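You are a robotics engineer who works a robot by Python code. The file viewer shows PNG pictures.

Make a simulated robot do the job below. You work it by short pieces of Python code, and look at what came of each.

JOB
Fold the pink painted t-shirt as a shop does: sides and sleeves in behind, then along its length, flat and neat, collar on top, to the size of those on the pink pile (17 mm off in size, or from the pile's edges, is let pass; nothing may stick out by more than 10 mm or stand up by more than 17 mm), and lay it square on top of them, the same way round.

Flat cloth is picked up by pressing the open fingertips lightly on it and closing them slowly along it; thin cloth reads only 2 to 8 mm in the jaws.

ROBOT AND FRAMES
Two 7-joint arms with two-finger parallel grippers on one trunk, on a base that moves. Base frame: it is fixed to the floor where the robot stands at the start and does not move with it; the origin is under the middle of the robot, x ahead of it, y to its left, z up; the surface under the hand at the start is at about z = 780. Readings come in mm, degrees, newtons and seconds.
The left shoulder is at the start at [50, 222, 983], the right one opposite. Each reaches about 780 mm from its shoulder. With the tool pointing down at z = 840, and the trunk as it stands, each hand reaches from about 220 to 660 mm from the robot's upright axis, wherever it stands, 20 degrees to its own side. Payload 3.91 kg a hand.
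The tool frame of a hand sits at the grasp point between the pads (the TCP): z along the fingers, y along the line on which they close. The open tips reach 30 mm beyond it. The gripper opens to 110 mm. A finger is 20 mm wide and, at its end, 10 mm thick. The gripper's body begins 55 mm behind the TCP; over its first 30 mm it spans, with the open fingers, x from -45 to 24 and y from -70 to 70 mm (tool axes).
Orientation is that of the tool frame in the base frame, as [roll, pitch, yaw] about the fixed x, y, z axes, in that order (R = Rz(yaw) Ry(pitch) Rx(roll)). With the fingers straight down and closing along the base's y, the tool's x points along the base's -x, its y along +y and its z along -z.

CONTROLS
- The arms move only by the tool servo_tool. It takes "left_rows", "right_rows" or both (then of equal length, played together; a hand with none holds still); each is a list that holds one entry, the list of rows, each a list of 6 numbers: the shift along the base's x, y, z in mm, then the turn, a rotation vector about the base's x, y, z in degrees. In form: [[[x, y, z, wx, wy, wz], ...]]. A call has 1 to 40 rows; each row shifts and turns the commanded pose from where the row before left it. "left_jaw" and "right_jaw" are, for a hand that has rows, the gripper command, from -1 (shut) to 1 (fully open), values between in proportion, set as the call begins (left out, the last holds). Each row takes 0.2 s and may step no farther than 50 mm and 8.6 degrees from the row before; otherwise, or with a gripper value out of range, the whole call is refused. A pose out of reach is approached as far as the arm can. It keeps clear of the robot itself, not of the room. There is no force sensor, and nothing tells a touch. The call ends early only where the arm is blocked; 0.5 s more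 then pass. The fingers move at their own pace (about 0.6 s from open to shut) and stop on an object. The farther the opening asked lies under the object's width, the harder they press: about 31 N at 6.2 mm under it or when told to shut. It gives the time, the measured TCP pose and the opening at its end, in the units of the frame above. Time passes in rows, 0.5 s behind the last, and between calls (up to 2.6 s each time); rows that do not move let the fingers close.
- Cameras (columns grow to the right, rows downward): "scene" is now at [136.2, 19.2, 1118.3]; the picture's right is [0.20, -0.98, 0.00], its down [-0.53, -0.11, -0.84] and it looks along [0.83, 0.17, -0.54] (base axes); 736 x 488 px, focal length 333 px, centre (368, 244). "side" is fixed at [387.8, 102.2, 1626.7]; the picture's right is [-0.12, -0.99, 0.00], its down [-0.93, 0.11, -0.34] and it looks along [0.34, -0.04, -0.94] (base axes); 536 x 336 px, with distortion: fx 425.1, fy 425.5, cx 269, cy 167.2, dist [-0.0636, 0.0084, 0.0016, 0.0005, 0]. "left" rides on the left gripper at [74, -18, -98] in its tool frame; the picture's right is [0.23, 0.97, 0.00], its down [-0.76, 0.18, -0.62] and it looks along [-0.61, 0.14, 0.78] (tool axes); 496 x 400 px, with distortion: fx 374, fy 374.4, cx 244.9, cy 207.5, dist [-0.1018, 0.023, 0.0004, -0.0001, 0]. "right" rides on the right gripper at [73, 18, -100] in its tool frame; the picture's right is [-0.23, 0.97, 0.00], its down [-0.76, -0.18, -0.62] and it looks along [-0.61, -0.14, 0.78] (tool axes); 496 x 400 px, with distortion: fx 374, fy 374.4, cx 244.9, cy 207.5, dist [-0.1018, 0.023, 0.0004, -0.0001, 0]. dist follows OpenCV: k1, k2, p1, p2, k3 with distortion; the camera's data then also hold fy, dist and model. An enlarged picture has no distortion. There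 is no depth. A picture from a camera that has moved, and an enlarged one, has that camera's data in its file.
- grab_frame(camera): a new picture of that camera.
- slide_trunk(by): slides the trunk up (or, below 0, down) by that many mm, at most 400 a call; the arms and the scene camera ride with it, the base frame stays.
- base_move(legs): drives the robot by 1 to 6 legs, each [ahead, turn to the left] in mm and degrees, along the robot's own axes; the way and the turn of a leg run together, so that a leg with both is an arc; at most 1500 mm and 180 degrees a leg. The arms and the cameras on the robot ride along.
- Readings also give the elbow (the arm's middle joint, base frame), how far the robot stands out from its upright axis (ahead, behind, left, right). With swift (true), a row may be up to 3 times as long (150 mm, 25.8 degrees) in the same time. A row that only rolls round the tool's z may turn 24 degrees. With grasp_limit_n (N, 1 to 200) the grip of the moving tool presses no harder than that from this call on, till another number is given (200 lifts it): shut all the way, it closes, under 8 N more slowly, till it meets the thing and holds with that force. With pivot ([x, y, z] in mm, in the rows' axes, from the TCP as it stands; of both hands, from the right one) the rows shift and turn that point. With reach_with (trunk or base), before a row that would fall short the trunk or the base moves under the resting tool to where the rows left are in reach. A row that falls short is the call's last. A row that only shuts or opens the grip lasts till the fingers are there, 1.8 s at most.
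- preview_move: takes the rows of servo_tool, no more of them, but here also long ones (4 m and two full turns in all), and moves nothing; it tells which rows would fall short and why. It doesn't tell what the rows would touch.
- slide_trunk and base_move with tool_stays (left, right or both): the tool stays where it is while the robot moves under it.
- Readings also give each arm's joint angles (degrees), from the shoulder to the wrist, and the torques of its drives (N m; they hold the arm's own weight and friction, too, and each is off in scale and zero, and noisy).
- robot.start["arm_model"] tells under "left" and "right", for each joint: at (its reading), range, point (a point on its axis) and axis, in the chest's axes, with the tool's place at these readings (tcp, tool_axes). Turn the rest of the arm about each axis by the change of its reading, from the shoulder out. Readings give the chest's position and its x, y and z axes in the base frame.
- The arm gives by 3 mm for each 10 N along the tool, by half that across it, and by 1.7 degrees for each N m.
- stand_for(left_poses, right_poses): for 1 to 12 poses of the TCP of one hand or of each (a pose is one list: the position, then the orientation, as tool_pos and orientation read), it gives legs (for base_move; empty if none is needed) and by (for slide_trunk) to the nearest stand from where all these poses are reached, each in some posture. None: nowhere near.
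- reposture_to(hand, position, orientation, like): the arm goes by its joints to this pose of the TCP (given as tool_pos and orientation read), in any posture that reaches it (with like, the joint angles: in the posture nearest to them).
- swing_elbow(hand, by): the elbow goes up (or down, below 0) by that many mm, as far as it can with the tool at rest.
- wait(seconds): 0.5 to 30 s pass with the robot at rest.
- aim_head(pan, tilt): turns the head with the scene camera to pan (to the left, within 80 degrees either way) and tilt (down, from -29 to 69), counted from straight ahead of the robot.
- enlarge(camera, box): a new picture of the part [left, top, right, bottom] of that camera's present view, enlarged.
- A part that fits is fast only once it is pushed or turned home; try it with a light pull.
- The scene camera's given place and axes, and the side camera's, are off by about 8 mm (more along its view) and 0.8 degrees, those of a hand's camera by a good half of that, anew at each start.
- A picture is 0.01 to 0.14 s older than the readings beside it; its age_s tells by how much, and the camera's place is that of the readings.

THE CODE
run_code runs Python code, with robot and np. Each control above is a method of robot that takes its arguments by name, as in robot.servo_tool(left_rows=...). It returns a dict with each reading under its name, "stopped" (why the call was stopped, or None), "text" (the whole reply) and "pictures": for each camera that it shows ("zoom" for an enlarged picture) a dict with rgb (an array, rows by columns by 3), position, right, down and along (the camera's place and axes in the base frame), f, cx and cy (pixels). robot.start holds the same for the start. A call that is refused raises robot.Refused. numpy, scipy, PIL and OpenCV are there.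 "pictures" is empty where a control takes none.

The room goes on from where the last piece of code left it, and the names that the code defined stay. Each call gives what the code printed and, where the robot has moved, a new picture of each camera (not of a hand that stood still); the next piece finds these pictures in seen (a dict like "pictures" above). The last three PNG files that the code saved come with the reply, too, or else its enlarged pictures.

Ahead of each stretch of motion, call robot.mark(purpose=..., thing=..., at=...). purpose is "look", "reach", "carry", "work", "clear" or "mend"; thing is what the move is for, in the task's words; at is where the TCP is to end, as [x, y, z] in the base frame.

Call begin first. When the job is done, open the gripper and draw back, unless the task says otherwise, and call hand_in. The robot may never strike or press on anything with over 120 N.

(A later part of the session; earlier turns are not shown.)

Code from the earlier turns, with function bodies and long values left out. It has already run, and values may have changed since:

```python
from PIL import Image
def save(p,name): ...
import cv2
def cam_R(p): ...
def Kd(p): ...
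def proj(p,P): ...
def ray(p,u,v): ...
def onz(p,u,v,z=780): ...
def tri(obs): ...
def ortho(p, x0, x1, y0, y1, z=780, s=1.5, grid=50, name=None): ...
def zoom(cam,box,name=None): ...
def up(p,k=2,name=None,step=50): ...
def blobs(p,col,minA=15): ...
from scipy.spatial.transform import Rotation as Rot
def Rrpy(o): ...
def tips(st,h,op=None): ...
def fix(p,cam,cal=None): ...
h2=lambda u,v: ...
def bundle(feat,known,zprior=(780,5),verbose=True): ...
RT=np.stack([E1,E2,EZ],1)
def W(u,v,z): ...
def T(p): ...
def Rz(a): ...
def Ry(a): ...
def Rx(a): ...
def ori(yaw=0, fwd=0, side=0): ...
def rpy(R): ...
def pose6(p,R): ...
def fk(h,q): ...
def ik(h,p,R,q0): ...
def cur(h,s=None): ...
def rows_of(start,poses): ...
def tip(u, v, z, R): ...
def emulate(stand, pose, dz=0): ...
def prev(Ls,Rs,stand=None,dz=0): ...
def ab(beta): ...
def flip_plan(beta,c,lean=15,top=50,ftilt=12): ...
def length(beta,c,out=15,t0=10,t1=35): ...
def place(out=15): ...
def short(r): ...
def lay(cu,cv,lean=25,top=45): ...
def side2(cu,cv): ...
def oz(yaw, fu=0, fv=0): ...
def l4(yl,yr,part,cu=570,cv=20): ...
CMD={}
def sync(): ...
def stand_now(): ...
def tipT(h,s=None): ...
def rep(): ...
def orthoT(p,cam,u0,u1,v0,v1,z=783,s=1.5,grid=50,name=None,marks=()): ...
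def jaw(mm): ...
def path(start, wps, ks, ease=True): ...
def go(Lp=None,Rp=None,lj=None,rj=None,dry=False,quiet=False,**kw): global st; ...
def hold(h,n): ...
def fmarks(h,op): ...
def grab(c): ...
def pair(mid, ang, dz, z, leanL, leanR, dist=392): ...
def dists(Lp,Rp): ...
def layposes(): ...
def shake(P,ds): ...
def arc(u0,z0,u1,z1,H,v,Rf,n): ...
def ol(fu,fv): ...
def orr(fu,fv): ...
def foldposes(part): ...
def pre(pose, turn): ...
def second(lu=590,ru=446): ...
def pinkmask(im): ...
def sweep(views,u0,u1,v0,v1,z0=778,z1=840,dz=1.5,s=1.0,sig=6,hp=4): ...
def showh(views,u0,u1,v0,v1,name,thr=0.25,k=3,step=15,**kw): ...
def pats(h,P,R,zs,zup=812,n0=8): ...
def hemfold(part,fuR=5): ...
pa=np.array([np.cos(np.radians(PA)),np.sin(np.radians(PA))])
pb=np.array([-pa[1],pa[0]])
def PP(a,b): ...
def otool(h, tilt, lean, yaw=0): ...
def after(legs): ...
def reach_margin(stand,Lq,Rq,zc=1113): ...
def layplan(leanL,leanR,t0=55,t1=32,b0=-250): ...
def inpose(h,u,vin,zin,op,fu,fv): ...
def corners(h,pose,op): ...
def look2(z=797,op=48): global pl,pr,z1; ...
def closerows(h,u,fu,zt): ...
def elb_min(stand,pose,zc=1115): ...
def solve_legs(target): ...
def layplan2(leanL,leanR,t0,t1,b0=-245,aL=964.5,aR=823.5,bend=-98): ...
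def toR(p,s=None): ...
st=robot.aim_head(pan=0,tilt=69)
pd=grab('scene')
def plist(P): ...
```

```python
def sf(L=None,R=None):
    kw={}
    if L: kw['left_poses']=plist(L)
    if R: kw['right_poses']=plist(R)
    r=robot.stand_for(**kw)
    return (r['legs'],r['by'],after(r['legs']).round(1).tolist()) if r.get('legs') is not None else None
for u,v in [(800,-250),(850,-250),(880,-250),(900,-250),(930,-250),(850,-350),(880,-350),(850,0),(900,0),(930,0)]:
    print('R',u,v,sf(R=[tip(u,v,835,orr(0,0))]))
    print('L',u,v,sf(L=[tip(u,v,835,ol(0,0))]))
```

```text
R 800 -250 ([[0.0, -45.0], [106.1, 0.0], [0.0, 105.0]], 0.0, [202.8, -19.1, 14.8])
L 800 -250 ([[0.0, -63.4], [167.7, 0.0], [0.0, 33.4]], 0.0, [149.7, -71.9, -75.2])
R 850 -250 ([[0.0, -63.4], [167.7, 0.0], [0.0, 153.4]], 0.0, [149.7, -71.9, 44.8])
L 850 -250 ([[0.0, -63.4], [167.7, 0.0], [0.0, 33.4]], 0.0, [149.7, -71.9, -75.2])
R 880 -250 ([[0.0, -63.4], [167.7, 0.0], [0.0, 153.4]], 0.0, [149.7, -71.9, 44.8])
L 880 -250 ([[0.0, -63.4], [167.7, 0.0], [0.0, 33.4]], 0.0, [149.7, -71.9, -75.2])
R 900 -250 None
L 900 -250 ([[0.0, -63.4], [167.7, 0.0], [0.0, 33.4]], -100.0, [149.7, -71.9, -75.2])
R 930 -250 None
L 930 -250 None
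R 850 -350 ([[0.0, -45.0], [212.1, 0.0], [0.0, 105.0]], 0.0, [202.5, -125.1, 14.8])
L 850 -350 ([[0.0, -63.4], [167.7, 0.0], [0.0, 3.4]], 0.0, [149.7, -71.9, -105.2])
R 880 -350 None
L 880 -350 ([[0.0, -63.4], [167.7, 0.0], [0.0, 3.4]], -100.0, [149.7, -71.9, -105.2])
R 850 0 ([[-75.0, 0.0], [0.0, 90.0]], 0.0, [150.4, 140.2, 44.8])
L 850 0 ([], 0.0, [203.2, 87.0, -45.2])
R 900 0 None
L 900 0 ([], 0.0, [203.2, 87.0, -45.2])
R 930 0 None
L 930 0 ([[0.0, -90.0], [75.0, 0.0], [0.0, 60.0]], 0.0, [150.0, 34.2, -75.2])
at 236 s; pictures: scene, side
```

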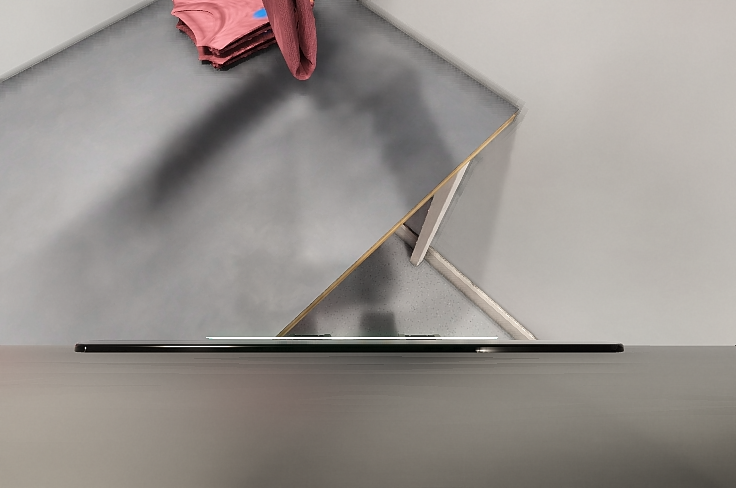

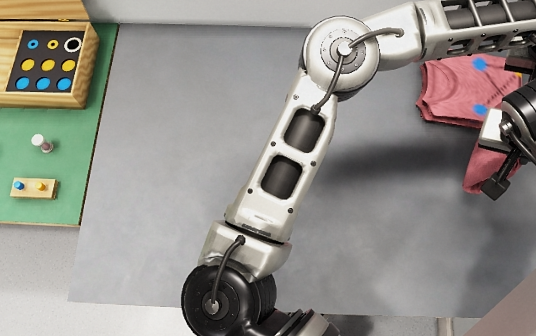

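```python
def umax(th): return 387-93*np.cos(np.radians(th))-168*abs(np.sin(np.radians(th)))
def base_clear(s):
    # clearance of the right wheel's box (x -20..268, y to -265) from the leg and the baseboard
    a=np.radians(s[2]);Rm=np.array([[np.cos(a),-np.sin(a)],[np.sin(a),np.cos(a)]])
    pts_=np.array([[x,-265] for x in np.linspace(20,268,30)]+[[268,y] for y in np.linspace(-265,265,50)])@Rm.T+s[:2]
    d=np.hypot(np.maximum(np.maximum(412-pts_[:,0],pts_[:,0]-452),0),np.maximum(np.maximum(pts_[:,1]+400,-440-pts_[:,1]),0))
    return min(d.min(),pts_[:,1].min()+445)
def slack(h,s,pose,zc):
    sy=222.2 if h=='left' else -222.2;a=np.radians(s[2])
    S=np.array([s[0]+50*np.cos(a)-sy*np.sin(a),s[1]+50*np.sin(a)+sy*np.cos(a),zc]);w=T(pose[0]-pose[1][:,2]*190)-S
    d=np.linalg.norm(w);y=(-np.sin(a)*w[0]+np.cos(a)*w[1])*(-1 if h=='left' else 1)
    inw=np.degrees(np.arcsin(y/d));el=np.degrees(np.arccos(min(d/587,1)))
    return d,inw-el
def minlean(h,s,a,b,z,t,zc):
    for ln in range(0,60,2):
        d,j=slack(h,s,tip(*PP(a,b),z,otool(h,t,ln)),zc)
        if d<576 and j<21: return ln
    return 99
for th in (0,-4,-8,-12,-16,-20,-25,-30):
    u=umax(th)-4
    v=next(v for v in range(-140,60,5) if base_clear(np.array([u,v,th]))>=28)
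    s=np.array([u,v,th])
    o=[]
    for zc in (1114,1060):
        o.append(([minlean('left',s,964.5,b,990,t,zc) for b,t in((-240,55),(-228,65),(-215,75))],minlean('left',s,964.5,-160,912,50,zc),minlean('left',s,964.5,-98,832,40,zc),
          'R',minlean('right',s,823.5,-228,990,65,zc),[minlean('right',s,823.5,-98,832,t,zc) for t in (32,45)]))
    print(s.round(),o)
```

```text
[ 290. -105.    0.] [([36, 30, 28], 26, 26, 'R', 0, [0, 0]), ([36, 30, 26], 24, 24, 'R', 0, [0, 0])]
[279. -90.  -4.] [([36, 32, 28], 26, 26, 'R', 0, [0, 6]), ([36, 30, 28], 26, 24, 'R', 0, [0, 4])]
[268. -75.  -8.] [([38, 32, 30], 28, 26, 'R', 0, [4, 14]), ([38, 32, 28], 26, 24, 'R', 0, [2, 12])]
[257. -55. -12.] [([40, 34, 30], 28, 28, 'R', 0, [10, 20]), ([40, 32, 28], 26, 24, 'R', 0, [8, 16])]
[247. -40. -16.] [([42, 34, 30], 28, 26, 'R', 6, [16, 26]), ([42, 34, 28], 26, 24, 'R', 6, [14, 24])]
[238. -30. -20.] [([40, 32, 30], 26, 26, 'R', 12, [24, 34]), ([40, 32, 28], 26, 22, 'R', 12, [22, 32])]
[228. -60. -25.] [([26, 22, 20], 18, 18, 'R', 28, [44, 54]), ([26, 22, 18], 18, 16, 'R', 28, [42, 52])]
[218. -50. -30.] [([24, 20, 18], 16, 16, 'R', 36, [56, 99]), ([24, 20, 16], 16, 14, 'R', 36, [54, 99])]
at 236 s; pictures: none, as the robot has not moved
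```

```python
from scipy.optimize import fsolve
s0=stand_now();TG=np.array([268,-68,-8.])
A_=28-s0[2]
x=fsolve(lambda x:(after([[0,A_],[-x[0],0],[0,-36],[x[1],0]])-TG)[:2],[240,280]);print(x)
Ls,Rs=layplan2(32,10,65,35,b0=-228)
print(short(prev([Ls[0]],[Rs[0]],TG)),'|',short(prev(Ls,Rs,TG)),[elb_min(TG,p) for p in Rs])
legs=[[0,round(A_,1)],[-round(x[0]),0],[0,-36]]
print(legs,after(legs))
```

```text
[245.8058931  284.60035932]
left hand would fall short: row 1 (row 1: the arm would meet the other arm; short by 131.0 mm and 20.0 degrees | left hand would fall short: row 1, 2, 3, 4 (row 1: the arm would meet the other arm; short by 131.0 mm and 20.0 degrees [(-340, 517), (-324, 525), (-298, 538), (-267, 554)]
[[0, np.float64(73.2)], [-246, 0], [0, -36]] [-14.00203441 -28.48241313  -8.        ]
at 236 s; pictures: scene, side
```

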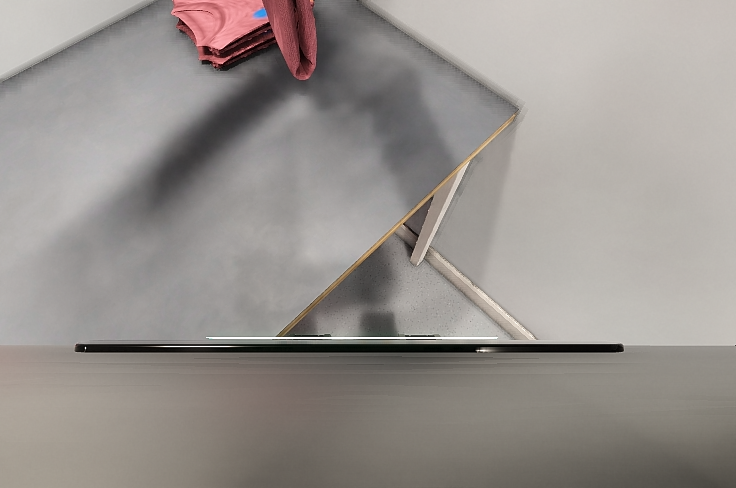

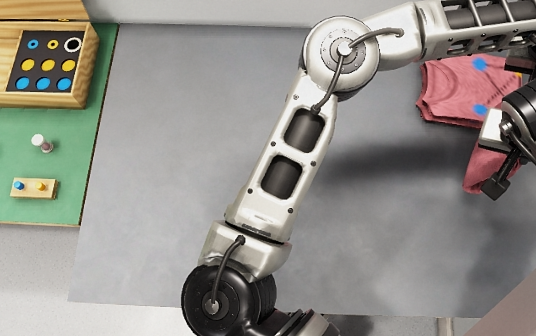

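```python
def layplan3(lL,lR,tL,tR,bL=-222,bR=-236,aL=964.5,aR=823.5,bend=-98):
    # lL,lR,tL,tR: (start,end) of lean and tilt
    out=[]
    for h,a,l,t,b0 in(('left',aL,lL,tL,bL),('right',aR,lR,tR,bR)):
        W_=[(b0,1010,0),(b0+10,980,0),((b0+bend)/2,912,.5),(bend,832,1)]
        out.append([tip(*PP(a,b),z,otool(h,t[0]+(t[1]-t[0])*f,l[0]+(l[1]-l[0])*f)) for b,z,f in W_])
    return out
def relcar(s):
    # the present hand poses as they would be at stand s
    s0=stand_now();Q=Rz(s[2]-s0[2])
    return [(W(s[0],s[1],0)+Q@(CMD[h][0]-W(s0[0],s0[1],0)),Q@CMD[h][1]) for h in('left','right')]
for TG in [(268,-68,-8),(279,-82,-4),(257,-50,-12)]:
  cl,cr=relcar(TG)
  for lL,lR,tL,tR in [((30,26),(26,24),(68,40),(60,40)),((30,26),(20,20),(68,45),(50,35)),((30,26),(14,14),(70,50),(42,30)),((28,25),(18,18),(72,50),(50,35)),((26,22),(20,18),(72,50),(55,40))]:
    Ls,Rs=layplan3(lL,lR,tL,tR)
    print(TG,lL,lR,tL,tR,[elb_min(TG,p)[0] for p in Rs],short(prev(Ls,Rs,TG))[:200])
```

```text
(268, -68, -8) (30, 26) (26, 24) (68, 40) (60, 40) [-400, -391, -350, -295] OK
(268, -68, -8) (30, 26) (20, 20) (68, 45) (50, 35) [-402, -394, -356, -301] OK
(268, -68, -8) (30, 26) (14, 14) (70, 50) (42, 30) [-402, -395, -358, -302] OK
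(268, -68, -8) (28, 25) (18, 18) (72, 50) (50, 35) [-397, -389, -351, -295] OK
(268, -68, -8) (26, 22) (20, 18) (72, 50) (55, 40) [-393, -384, -340, -276] OK
(279, -82, -4) (30, 26) (26, 24) (68, 40) (60, 40) [-414, -405, -364, -311] right hand would fall short: row 4 (row 4: the arm would meet the other arm; short by 18.0 mm and 2.0 degrees
(279, -82, -4) (30, 26) (20, 20) (68, 45) (50, 35) [-418, -410, -372, -318] OK
(279, -82, -4) (30, 26) (14, 14) (70, 50) (42, 30) [-421, -414, -377, -322] OK
(279, -82, -4) (28, 25) (18, 18) (72, 50) (50, 35) [-414, -405, -367, -314] OK
(279, -82, -4) (26, 22) (20, 18) (72, 50) (55, 40) [-409, -400, -356, -296] left hand would fall short: row 4 (row 4: the arm would meet the other arm; short by 23.0 mm and 3.0 degrees | right hand would fall short: row 4 (row 4: the arm would meet the other arm; short by 41.
(257, -50, -12) (30, 26) (26, 24) (68, 40) (60, 40) [-382, -373, -331, -274] OK
(257, -50, -12) (30, 26) (20, 20) (68, 45) (50, 35) [-381, -373, -336, -278] OK
(257, -50, -12) (30, 26) (14, 14) (70, 50) (42, 30) [-378, -372, -335, -275] OK
(257, -50, -12) (28, 25) (18, 18) (72, 50) (50, 35) [-375, -367, -329, -271] OK
(257, -50, -12) (26, 22) (20, 18) (72, 50) (55, 40) [-372, -364, -319, -251] left hand would fall short: row 4 (row 4: the arm is stretched; short by 21.0 mm and 3.0 degrees | right hand would fall short: row 4 (row 4: the arm would meet the other arm; short by 38.0 mm and 3.0
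at 236 s; pictures: scene, side
```

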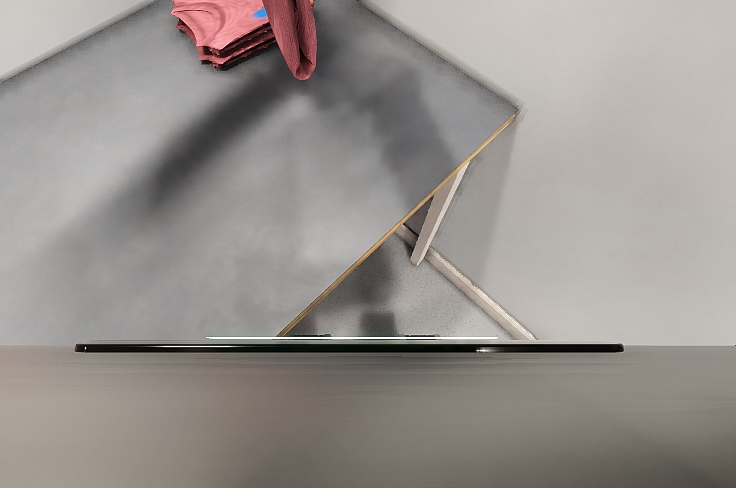

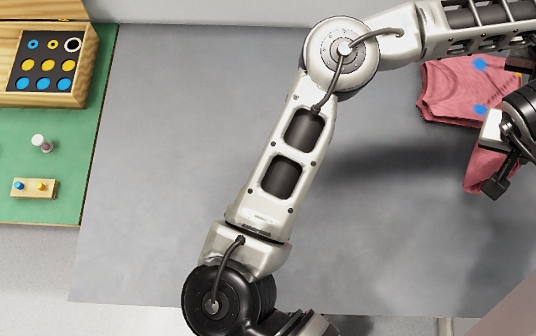

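```python
TG=np.array([257,-52,-12.]);s0=stand_now();A_=25-s0[2]
x=fsolve(lambda x:(after([[0,A_],[-x[0],0],[0,-37],[x[1],0]])-TG)[:2],[240,280]);print(x)
legs=[[0,float(round(A_,1))],[-float(round(x[0])),0],[0,-37]]
robot.mark(purpose='mend',thing='folded pink t-shirt, new approach to the pile after the base was stopped',at=relcar(after(legs))[1][0].round().tolist())
st=robot.base_move(legs=legs);sync();rep();print(base_clear(TG))
pd=grab('scene')
im=orthoT(pd,'scene',50,700,-520,400,z=0,s=1.0,grid=100,name='o.png')
```

```text
[207.34765196 247.11783577]
t 242.9 stopped None stand [ 15.5  -0.8 -12.1] chest z 1113.9
left tip [ 668.8   -6.2 1019.2] err [0. 0. 0.] open 6.5 q [109.3, 24.3, -105.4, 60.4, -71.9, 68.5, 58.1] elbow [ 394.  252. 1201.]
right tip [ 529.4  -26.6 1019.2] err [0. 0. 0.] open 5.6 q [112.2, -12.9, -100.1, 60.7, -88.7, 93.0, -132.5] elbow [ 296. -201. 1219.]
35.04254270530001
at 243 s; pictures: scene, right, left, side, o.png
```

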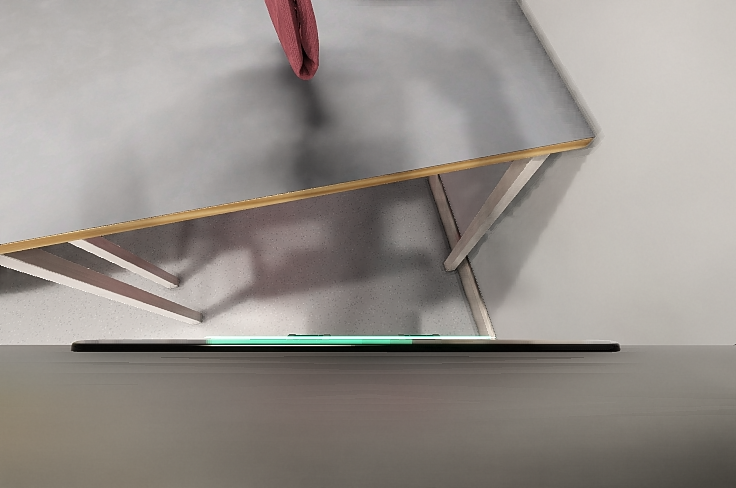

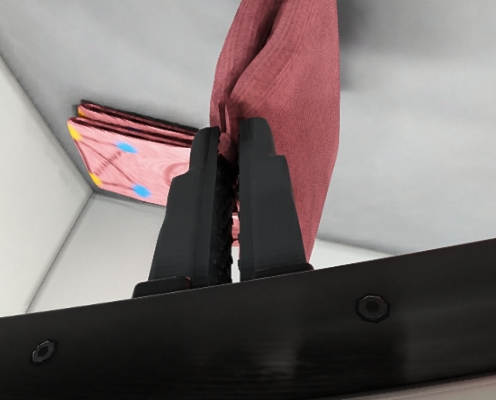

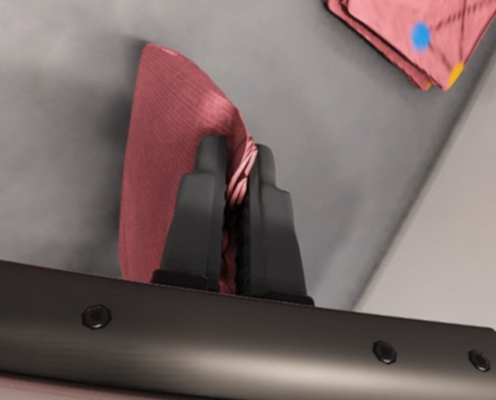

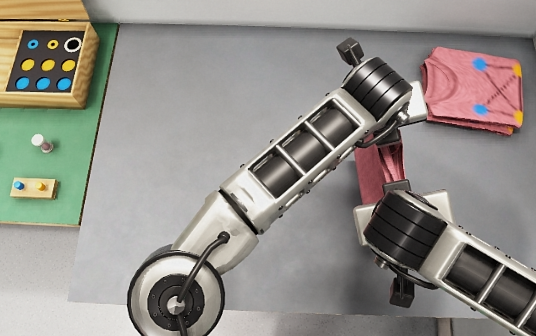

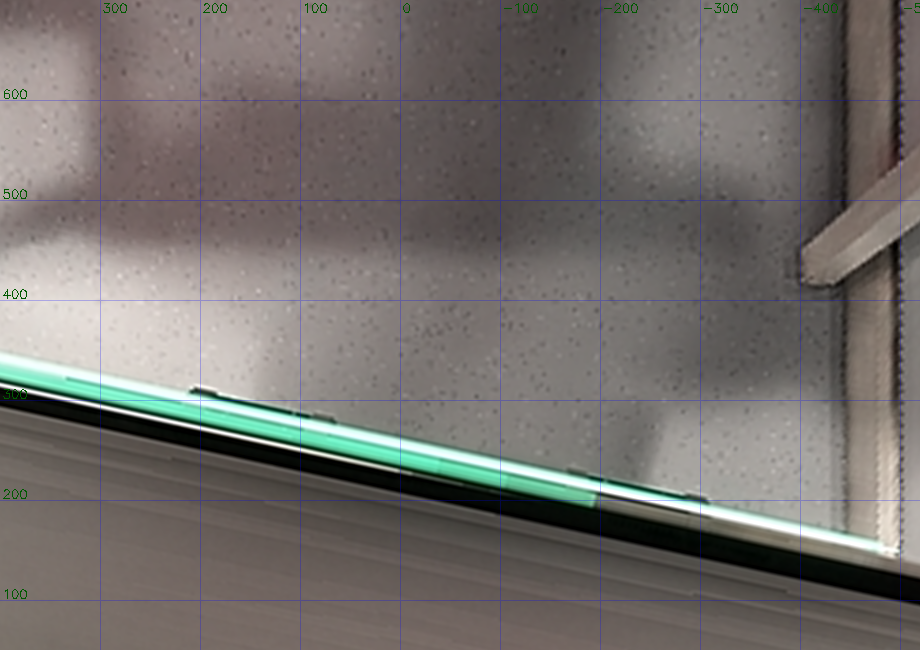

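```python
robot.mark(purpose='carry',thing='folded pink t-shirt',at=relcar(after([[247,0]]))[1][0].round().tolist())
st=robot.aim_head(pan=-8,tilt=38)
st=robot.base_move(legs=[[247,0]]);sync();rep()
ps=grab('scene')
c=proj(fix(ps,'scene'),np.array([W(*PP(897,-110),880)]))[0];print(c)
z2=zoom('scene',[int(c[0]-135),int(c[1]-90),int(c[0]+135),int(c[1]+90)],'z2.png')
```

```text
t 246.4 stopped None stand [257.1 -53.  -12. ] chest z 1113.9
left tip [ 909.1  -56.2 1019.1] err [0. 0. 0.] open 6.5 q [109.3, 24.3, -105.4, 60.4, -71.9, 68.5, 58.1] elbow [ 633.  202. 1201.]
right tip [ 769.8  -76.9 1019.1] err [0. 0. 0.] open 5.6 q [112.3, -12.9, -100.1, 60.7, -88.7, 93.0, -132.5] elbow [ 536. -252. 1219.]
[335.91976254 234.80487964]
at 246 s; pictures: scene, right, left, side, z2.png
```

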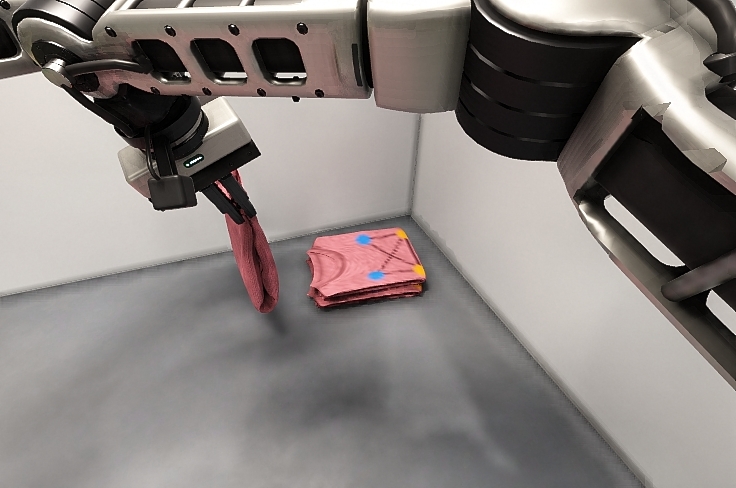

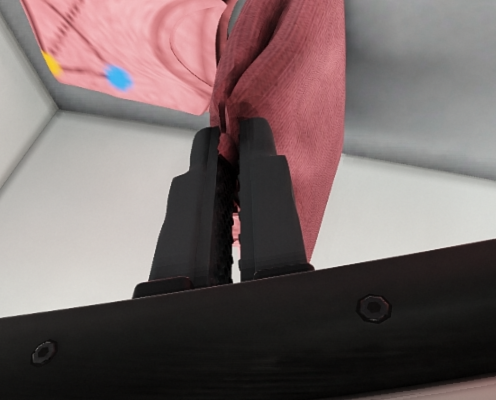

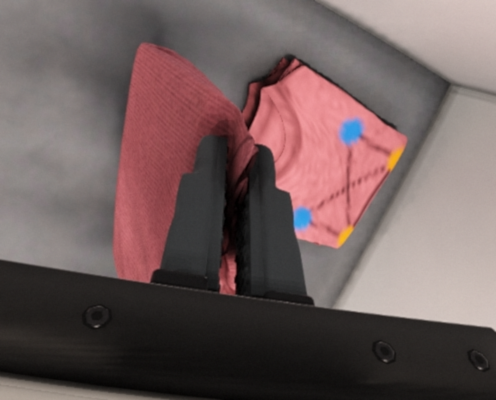

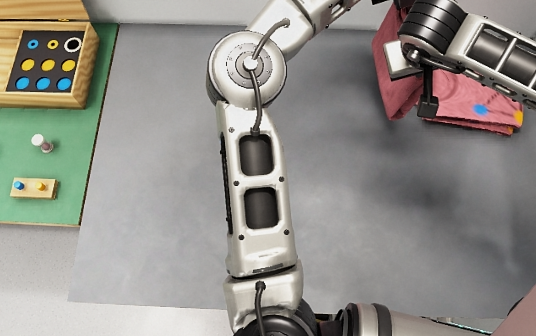

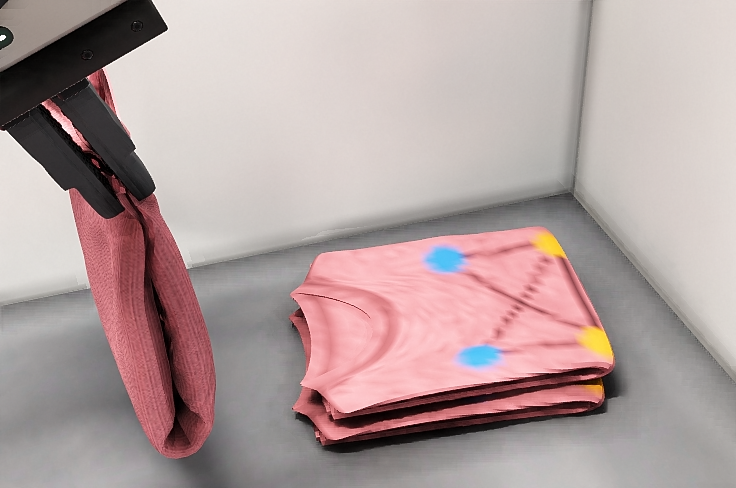

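```python
def orthoP(p,cam,a0=780,a1=1015,b0=-295,b1=-15,z=817,s=2.6,grid=20,name=None,marks=()):
    p=fix(p,cam);H=int((a1-a0)*s);Wd=int((b1-b0)*s)
    A_=a1-np.arange(H)/s;B_=b1-np.arange(Wd)/s
    UV=A_[:,None,None]*pa+B_[None,:,None]*pb
    P=np.concatenate([UV,np.full((H,Wd,1),float(z))],-1)@RT.T
    uv=proj(p,P).astype(np.float32)
    im=cv2.remap(np.asarray(p['rgb']).astype(np.uint8),uv[...,0],uv[...,1],cv2.INTER_CUBIC).copy()
    if grid:
        ov=im.copy();xs=np.arange(np.ceil(a0/grid)*grid,a1,grid);ys=np.arange(np.ceil(b0/grid)*grid,b1,grid)
        for x in xs: r=int(round((a1-x)*s));cv2.line(ov,(0,r),(Wd,r),(0,0,255),1)
        for y in ys: c=int(round((b1-y)*s));cv2.line(ov,(c,0),(c,H),(0,0,255),1)
        im=cv2.addWeighted(im,0.8,ov,0.2,0)
        for x in xs: cv2.putText(im,str(int(x)),(2,int((a1-x)*s)-2),0,0.42,(0,90,0),1)
        for y in ys: cv2.putText(im,str(int(y)),(int((b1-y)*s)+2,12),0,0.42,(0,90,0),1)
    for m in marks:
        m=np.array(m,float).reshape(-1,2);q=np.stack([(b1-m[:,1])*s,(a1-m[:,0])*s],1).round().astype(np.int32)
        if len(q)==1: cv2.circle(im,tuple(int(a) for a in q[0]),3,(0,160,0),-1)
        else: cv2.polylines(im,[q],True,(0,160,0),1)
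    if name: Image.fromarray(im).save(name)
    return im
def toP(x):
    t=T(x);return np.array([t[:2]@pa,t[:2]@pb,t[2]])
pile_scene=zoom('scene',[295,210,440,320]);pile_left=grab('left');pile_right=grab('right')
BOX=[[(809,-50),(986,-50),(986,-263),(809,-263)]]
Image.fromarray(np.concatenate([orthoP(pile_scene,'scene',marks=BOX),orthoP(pile_left,'left',marks=BOX)],1)).save('o.png')
def blobc(p,col):
    im=np.asarray(p['rgb']).astype(int);r,g,b=im[...,0],im[...,1],im[...,2]
    m=((b>r+50)&(b>150)) if col=='b' else ((r>b+110)&(g>b+70))
    n,l,s_,c=cv2.connectedComponentsWithStats(m.astype(np.uint8))
    return [c[i].round(1) for i in range(1,n) if s_[i,4]>40]
for nm,p in(('scene',pile_scene),('left',pile_left),('right',pile_right)):
    print(nm,[toP(onz(fix(p,nm),*c,817)).round(1) for c in blobc(p,'b')])
```

```text
scene [array([ 953.1, -174.9,  817. ]), array([ 838.7, -173.9,  817. ])]
left [array([ 951.2, -176.3,  817. ]), array([ 833.8, -177.4,  817. ])]
right [array([ 953.5, -174.1,  817. ])]
at 247 s; pictures: o.png
```

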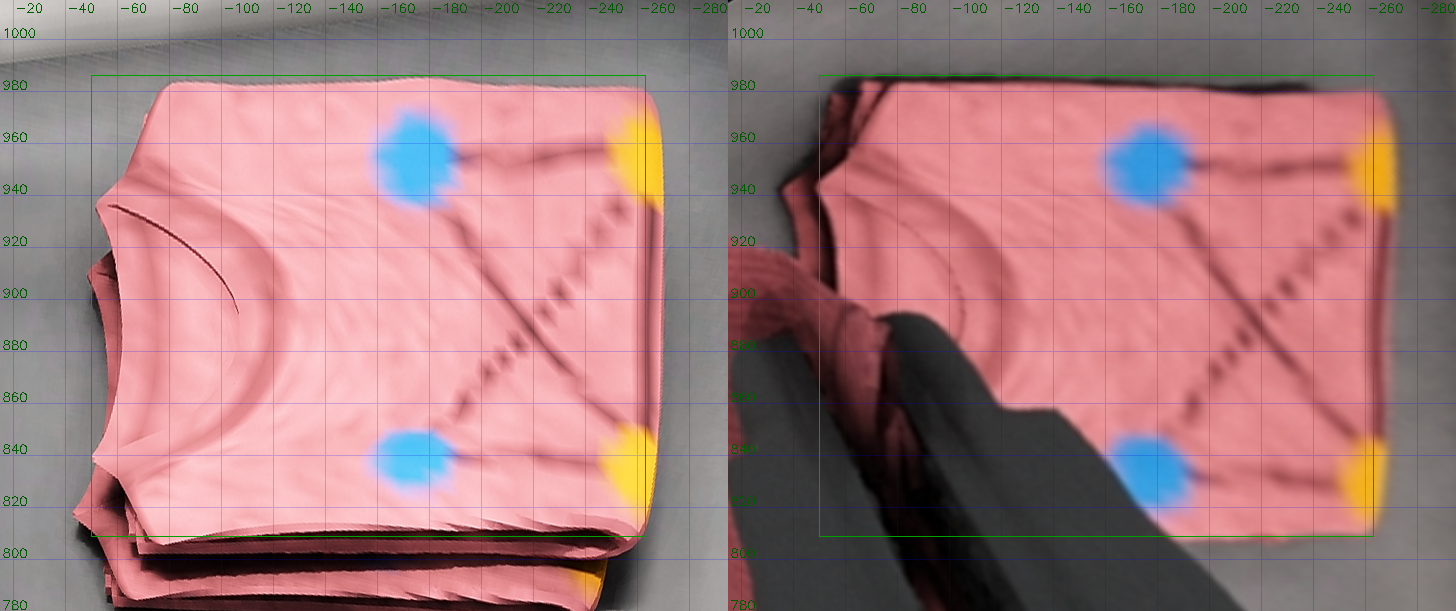

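```python
aL,aR=961.5,820.5
Ls,Rs=layplan3((28,25),(20,18),(70,48),(58,35),bL=-224,bR=-231,aL=aL,aR=aR,bend=-105)
Lp=path(CMD['left'],[Ls[0]],[20]);Rp=path(CMD['right'],[Rs[0]],[20])
print([elb_min(stand_now(),p)[0] for p in Rp][::3],elb_min(stand_now(),Rp[-1]))
print(short(prev(Lp+Ls[1:],Rp+Rs[1:])))
robot.mark(purpose='carry',thing='folded pink t-shirt',at=Rp[-1][0].round().tolist())
if short(prev(Lp+Ls[1:],Rp+Rs[1:]))=='OK':
    go(Lp,Rp)
    ps=grab('scene')
    c=proj(fix(ps,'scene'),np.array([W(*PP(897,-190),890)]))[0];print(c)
    z2=zoom('scene',[int(c[0]-135),int(c[1]-90),int(c[0]+135),int(c[1]+90)],'z2.png')
```

```text
[-260, -273, -291, -312, -333, -351, -363] (-365, 491)
OK
t 251.6 stopped None stand [257.6 -53.1 -12. ] chest z 1113.9
left tip [ 926.7 -340.1 1009.9] err [-0.3 -0.6  0. ] open 6.2 q [82.3, -7.3, -72.9, 25.5, -59.0, 30.0, 26.0] elbow [ 625.   38. 1081.]
right tip [ 786.4 -329.7 1010.4] err [ 0.1 -0.5  0.4] open 5.3 q [113.6, 1.0, -125.4, 73.8, -105.2, 101.3, -132.7] elbow [ 533. -328. 1222.]
[377.57744469 225.25929151]
at 252 s; pictures: scene, right, left, side, z2.png
```

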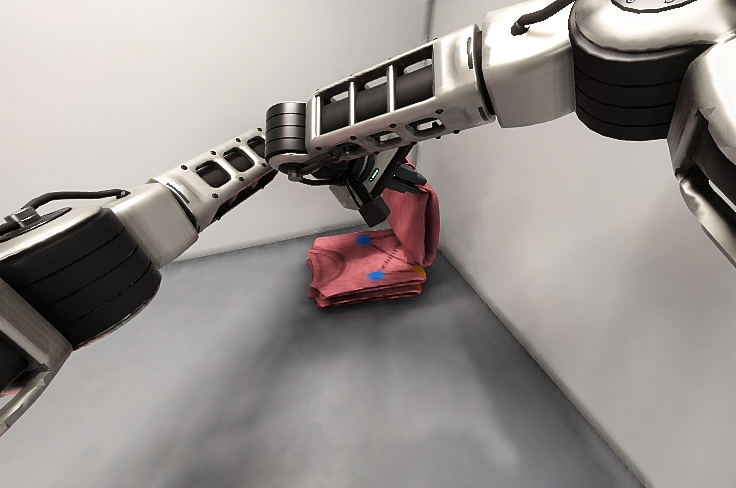

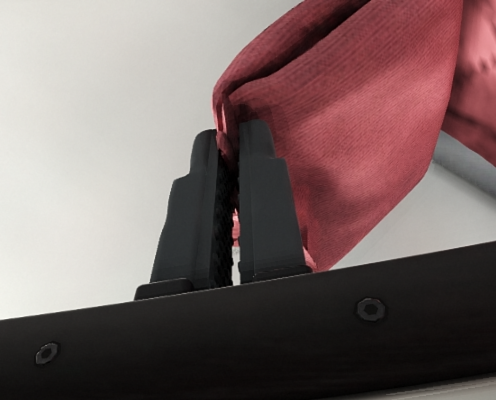

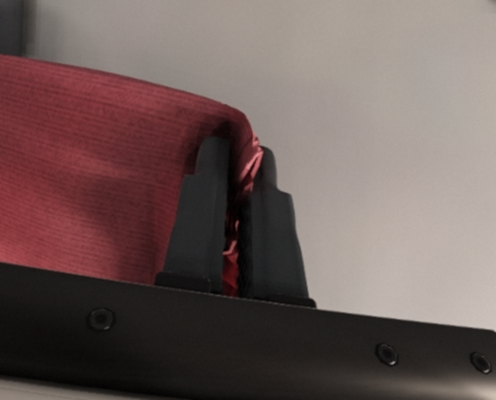

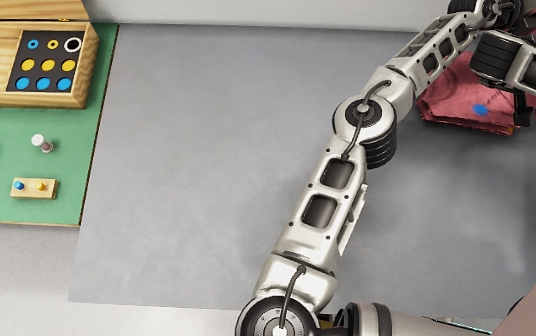

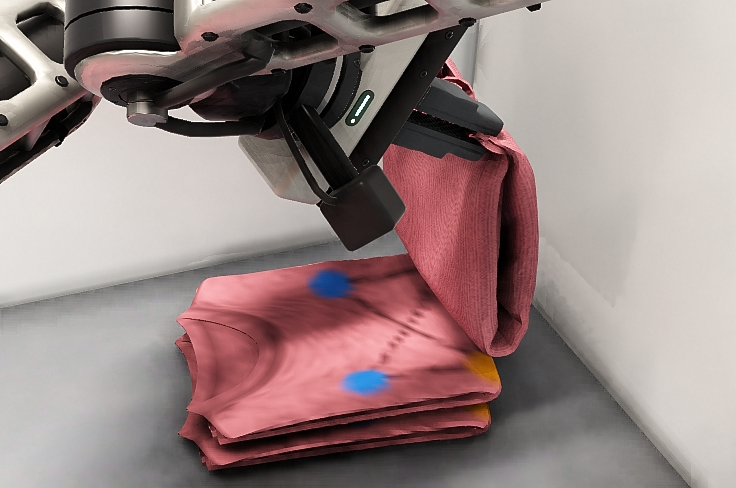

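```python
def ona(p,cam,x,y,a):
    p=fix(p,cam);r=ray(p,x,y);n=RT@np.array([pa[0],pa[1],0]);t=(a-p['position']@n)/(r@n);return toP(p['position']+r*t).round(1)
for a in (800,808,816): print(a,ona(z2,'scene',508,356,a),ona(z2,'scene',529,320,a),ona(z2,'scene',488,325,a),ona(z2,'scene',538,220,a))
for a in (975,985): print(a,ona(z2,'scene',397,232,a))
zs=zoom('side',[440,20,536,140],'zs.png')
zb=zoom('scene',[375,190,465,300],'zb.png')
pl=grab('left');pr=grab('right')
print(toP(fix(pl,'left')['position']),toP(fix(pr,'right')['position']),toP(fix(z2,'scene')['position']))
```

```text
800 [ 800.  -258.8  856.6] [ 800.  -269.4  884.8] [ 800.  -241.8  885.8] [ 800.  -264.4  960.6]
808 [ 808.  -262.8  848.9] [ 808.  -273.7  877.7] [ 808.  -245.5  878.7] [ 808.  -268.6  955. ]
816 [ 816.  -266.9  841.3] [ 816.  -278.   870.6] [ 816.  -249.3  871.6] [ 816.  -272.8  949.4]
975 [ 975.  -234.2  843.8]
985 [ 985.  -237.3  836.9]
[ 966.68747453  -81.12882359 1049.21936622] [ 714.27015562 -144.29658295 1044.58343332] [ 394.60596351  -51.11698337 1244.70798005]
at 252 s; pictures: zs.png, zb.png
```

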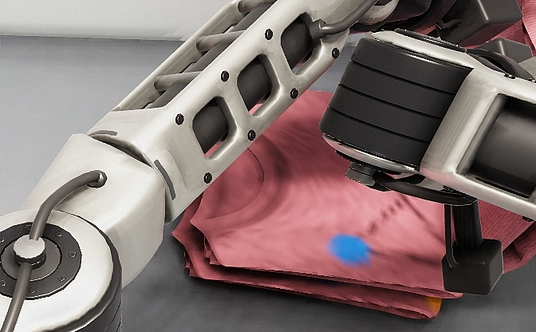

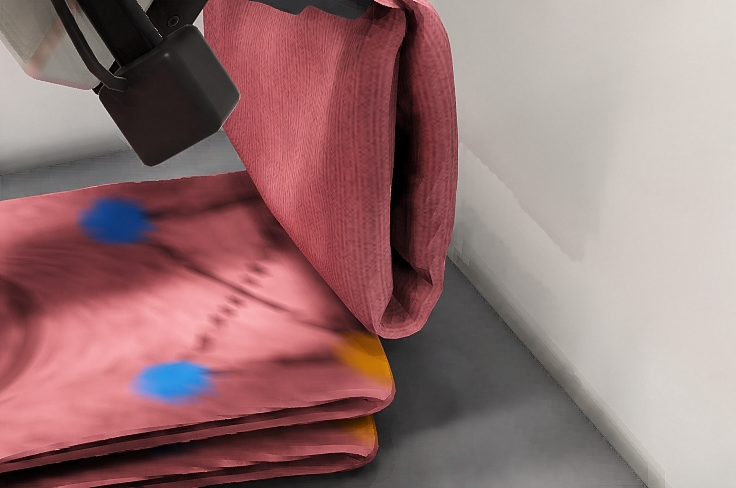

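```python
def onb(p,cam,x,y,b):
    p=fix(p,cam);r=ray(p,x,y);n=RT@np.array([pb[0],pb[1],0]);t=(b-p['position']@n)/(r@n);return toP(p['position']+r*t).round(1)
for xy in [(5,56),(60,61),(140,75),(220,98)]: print('L',xy,onb(pl,'left',*xy,-236),onb(pl,'left',*xy,-244))
for xy in [(461,5),(448,90),(430,165),(400,200),(330,258)]: print('R',xy,onb(pr,'right',*xy,-246),onb(pr,'right',*xy,-238))
def laypath(h,a,pts_):
    return [tip(*PP(a,b),z,otool(h,t,l)) for b,z,t,l in pts_]
WL=[(-237,998,74,32),(-236,980,74,33),(-212,962,68,30),(-165,928,58,28),(-126,880,52,26),(-112,848,48,25)]
WR=[(-240,998,58,23),(-239,980,58,24),(-213,962,54,22),(-165,928,45,20),(-126,880,38,19),(-112,848,35,18)]
Lp=path(CMD['left'],laypath('left',aL,WL),[4,7,11,17,23,27]);Rp=path(CMD['right'],laypath('right',aR,WR),[4,7,11,17,23,27])
print([elb_min(stand_now(),p)[0] for p in Rp][::2]);go(Lp,Rp,dry=True)
```

```text
L (5, 56) [ 987.9 -236.   877.5] [ 989.  -244.   868.7]
L (60, 61) [ 989.  -236.   912.6] [ 990.1 -244.   905.6]
L (140, 75) [ 987.8 -236.   957.2] [ 988.8 -244.   952.4]
L (220, 98) [ 983.4 -236.   996.5] [ 984.3 -244.   993.8]
R (461, 5) [ 852.9 -246.   843.3] [ 842.  -238.   859.1]
R (448, 90) [ 929.4 -246.   827.8] [ 912.5 -238.   844.8]
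R (430, 165) [1037.1 -246.   815.4] [1011.7 -238.   833.5]
R (400, 200) [1058.5 -246.   855. ] [1031.4 -238.   869.9]
R (330, 258) [1050.8 -246.   952.5] [1024.4 -238.   959.7]
[-369, -375, -381, -383, -382, -367, -353, -338, -326, -314, -306, -300, -295, -293]
left 27 max step 12.4 2.2
right 27 max step 12.4 2.0
preview: OK
at 252 s; pictures: scene, side
```

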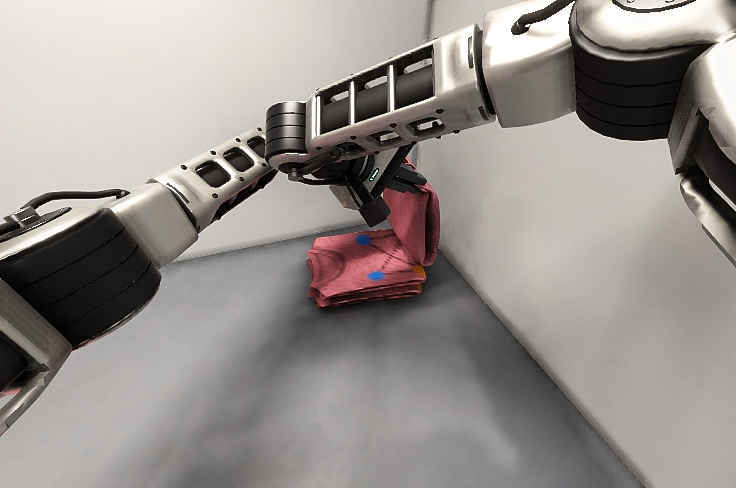

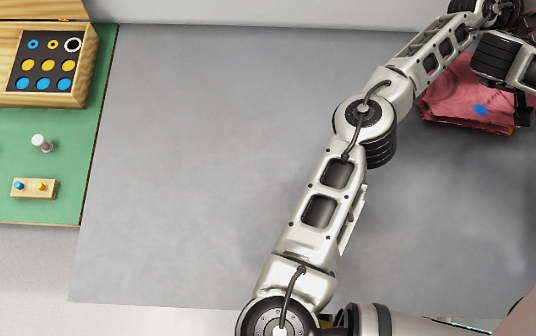

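```python
def laypath2(h,a,pts_):
    return [tip(*PP(a+da,b),z,otool(h,t,l)) for da,b,z,t,l in pts_]
WL=[(-3,-237,998,74,32),(-3,-236,980,74,33),(-3,-212,962,68,30),(-1,-165,928,58,28)]
WR=[(-3,-240,998,58,23),(-3,-239,980,58,24),(-3,-213,962,54,22),(-1,-165,928,45,20)]
Lp=path(CMD['left'],laypath2('left',aL,WL),[4,7,11,18]);Rp=path(CMD['right'],laypath2('right',aR,WR),[4,7,11,18])
robot.mark(purpose='carry',thing='folded pink t-shirt onto the pink pile',at=Rp[-1][0].round().tolist())
go(Lp,Rp)
z2=zoom('scene',[290,185,470,315],'z2.png')
```

```text
t 256.2 stopped None stand [257.6 -53.1 -12. ] chest z 1113.9
left tip [ 933.2 -280.5  927.5] err [ 0.2  0.4 -0.4] open 6.2 q [79.1, 2.6, -82.9, 36.3, -64.8, 29.7, 31.2] elbow [ 637.   87. 1060.]
right tip [ 793.5 -263.3  928.8] err [0.1 0.4 0.7] open 5.3 q [104.3, -3.9, -121.2, 67.9, -103.6, 95.0, -124.6] elbow [ 550. -304. 1177.]
at 256 s; pictures: scene, right, left, side, z2.png
```

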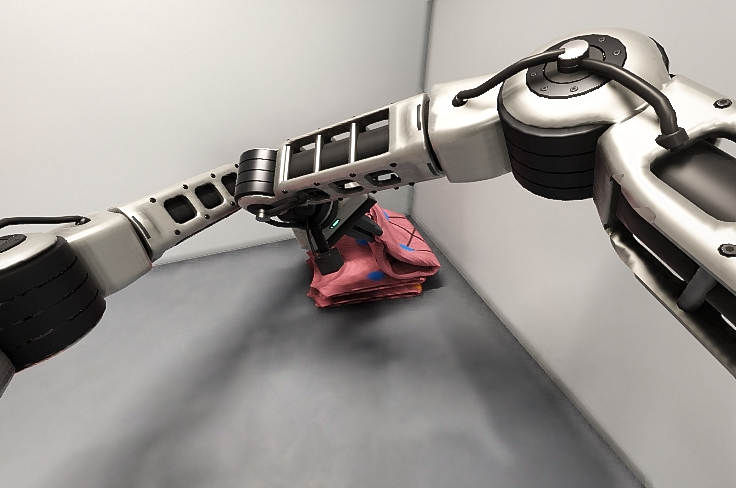

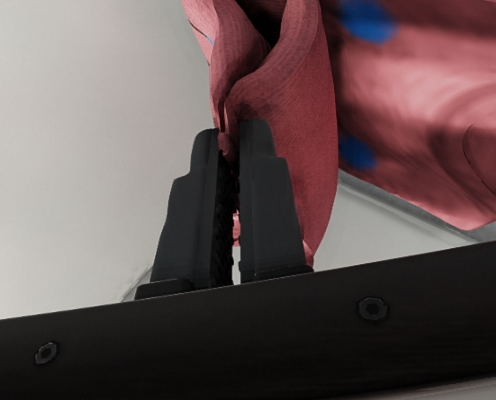

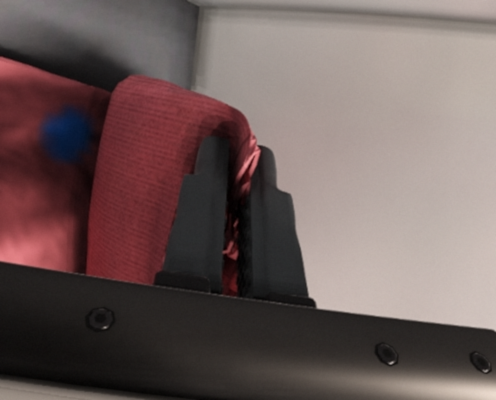

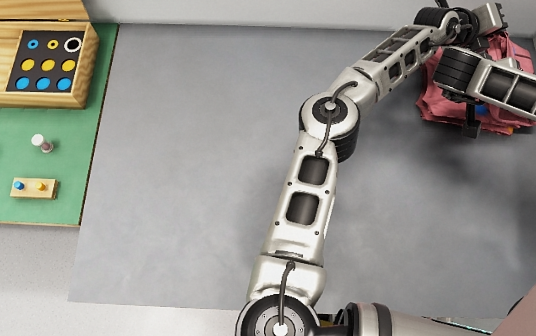

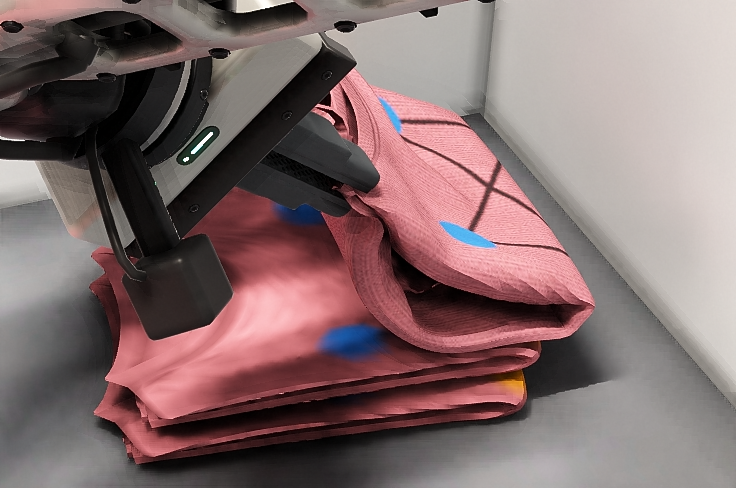

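```python
for a in (802,810):
    print(a,'nose',ona(z2,'scene',595,308,a),'hem',[tuple(ona(z2,'scene',*q,a)[1:]) for q in [(360,215),(372,255),(378,300),(410,335),(470,350),(560,338)]])
    print('collar',[tuple(ona(z2,'scene',*q,a)[1:]) for q in [(375,200),(395,235),(440,272),(520,295),(585,295)]])
print('blue',ona(z2,'scene',467,235,835),'pile nose',ona(z2,'scene',540,355,808),'far nose',ona(z2,'scene',462,118,985))
zb=zoom('scene',[360,200,450,300],'zb.png')
zs=zoom('side',[440,10,536,140],'zs.png')
```

```text
802 nose [ 802.  -283.   848.4] hem [(np.float64(-164.9), np.float64(924.1)), (np.float64(-170.9), np.float64(901.2)), (np.float64(-174.5), np.float64(874.5)), (np.float64(-190.8), np.float64(849.8)), (np.float64(-221.3), np.float64(833.8)), (np.float64(-267.3), np.float64(832.1))]
collar [(np.float64(-171.3), np.float64(931.0)), (np.float64(-180.9), np.float64(910.5)), (np.float64(-203.0), np.float64(885.6)), (np.float64(-243.3), np.float64(864.2)), (np.float64(-276.6), np.float64(857.8))]
810 nose [ 810.  -287.6  840.6] hem [(np.float64(-167.2), np.float64(917.8)), (np.float64(-173.3), np.float64(894.4)), (np.float64(-176.9), np.float64(867.2)), (np.float64(-193.5), np.float64(842.0)), (np.float64(-224.7), np.float64(825.8)), (np.float64(-271.5), np.float64(824.0))]
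collar [(np.float64(-173.7), np.float64(924.8)), (np.float64(-183.5), np.float64(904.0)), (np.float64(-206.0), np.float64(878.5)), (np.float64(-247.1), np.float64(856.7)), (np.float64(-281.0), np.float64(850.2))]
blue [ 835.  -227.4  877.2] pile nose [ 808.  -261.2  816.5] far nose [ 985.  -277.1  842.1]
at 256 s; pictures: zb.png, zs.png
```

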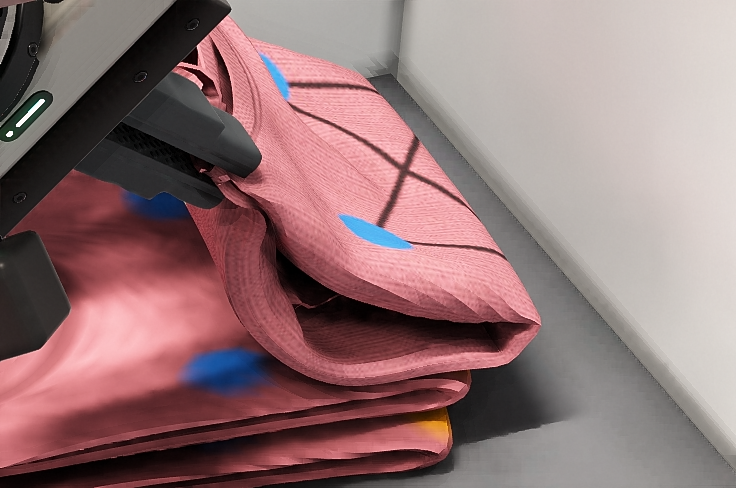

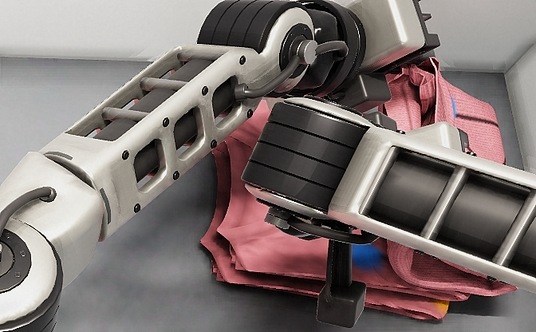

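```python
WL=[(1,-143,900,53,27),(2,-124,868,48,26)]
WR=[(1,-143,900,40,19),(2,-124,868,36,18)]
Lp=path(CMD['left'],laypath2('left',aL,WL),[5,10]);Rp=path(CMD['right'],laypath2('right',aR,WR),[5,10])
robot.mark(purpose='carry',thing='folded pink t-shirt onto the pink pile',at=Rp[-1][0].round().tolist())
go(Lp,Rp)
z2=zoom('scene',[290,195,460,315],'z2.png')
zs=zoom('side',[400,10,536,140],'zs.png')
```

```text
t 258.7 stopped None stand [257.6 -53.1 -12. ] chest z 1114.0
left tip [ 941.3 -240.3  867.8] err [ 0.1  0.2 -0.2] open 6.2 q [77.2, 2.7, -85.9, 31.1, -66.8, 34.6, 26.2] elbow [ 635.   88. 1049.]
right tip [ 800.9 -223.3  868.3] err [-0.5  0.1  0.2] open 5.3 q [96.5, -7.9, -119.3, 59.3, -102.8, 89.0, -122.7] elbow [ 557. -285. 1137.]
at 259 s; pictures: scene, right, left, side, z2.png, zs.png
```

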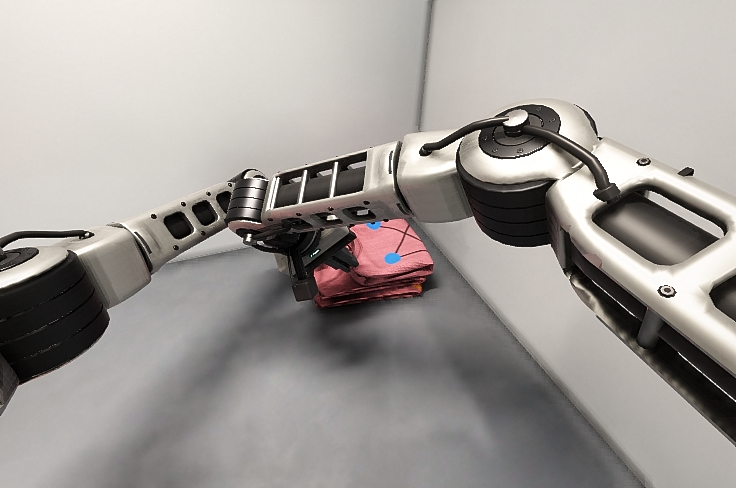

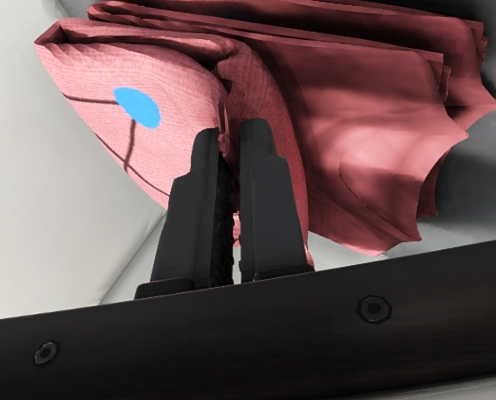

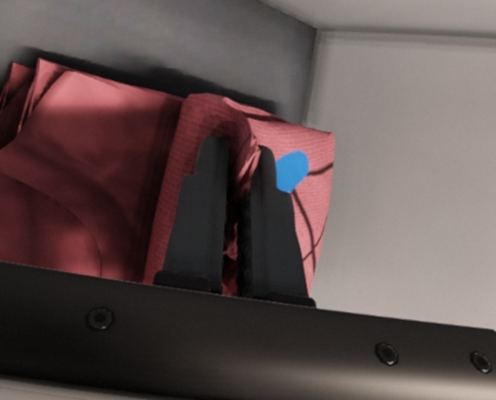

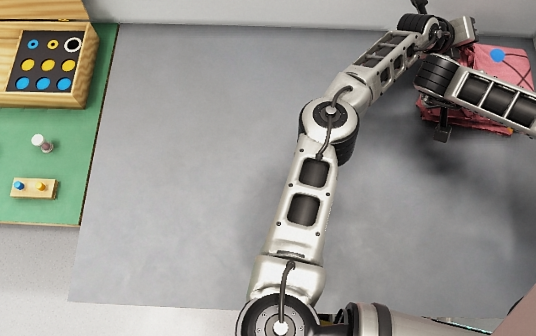

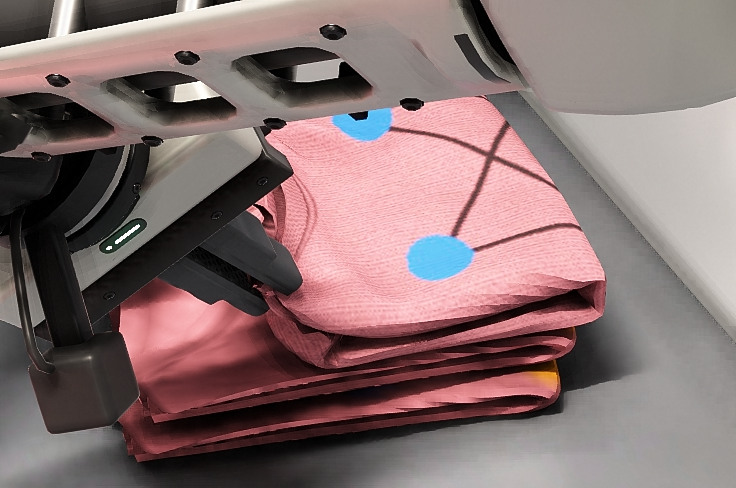

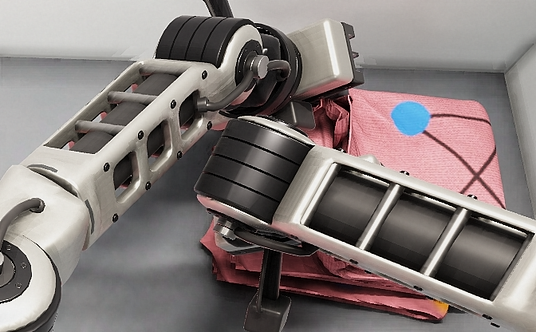

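```python
def meas(z=838,show=True):
    global z2,zs,pl,pr
    z2=zoom('scene',[290,195,460,315]);zs=zoom('side',[400,10,536,140]);pl=grab('left');pr=grab('right')
    for nm,p in(('scene',z2),('side',zs),('left',pl),('right',pr)):
        print(nm,'blue',[toP(onz(fix(p,nm),*c,z)).round(1).tolist() for c in blobc(p,'b')])
    if show:
        Image.fromarray(np.concatenate([orthoP(z2,'scene',z=z,marks=BOX),orthoP(zs,'side',z=z,marks=BOX)],1)).save('o.png')
BOX=[[(808,-51),(982,-51),(982,-267),(808,-267)]]
meas(840)
print(ona(z2,'scene',605,295,806),ona(z2,'scene',577,340,808))
```

```text
scene blue [[968.6, -202.2, 840.0], [854.5, -208.9, 840.0]]
side blue [[967.7, -202.6, 840.0]]
left blue [[954.6, -226.9, 840.0]]
right blue [[856.8, -222.2, 840.0]]
[ 806.  -271.3  846. ] [ 808.  -262.1  818.8]
at 259 s; pictures: o.png
```

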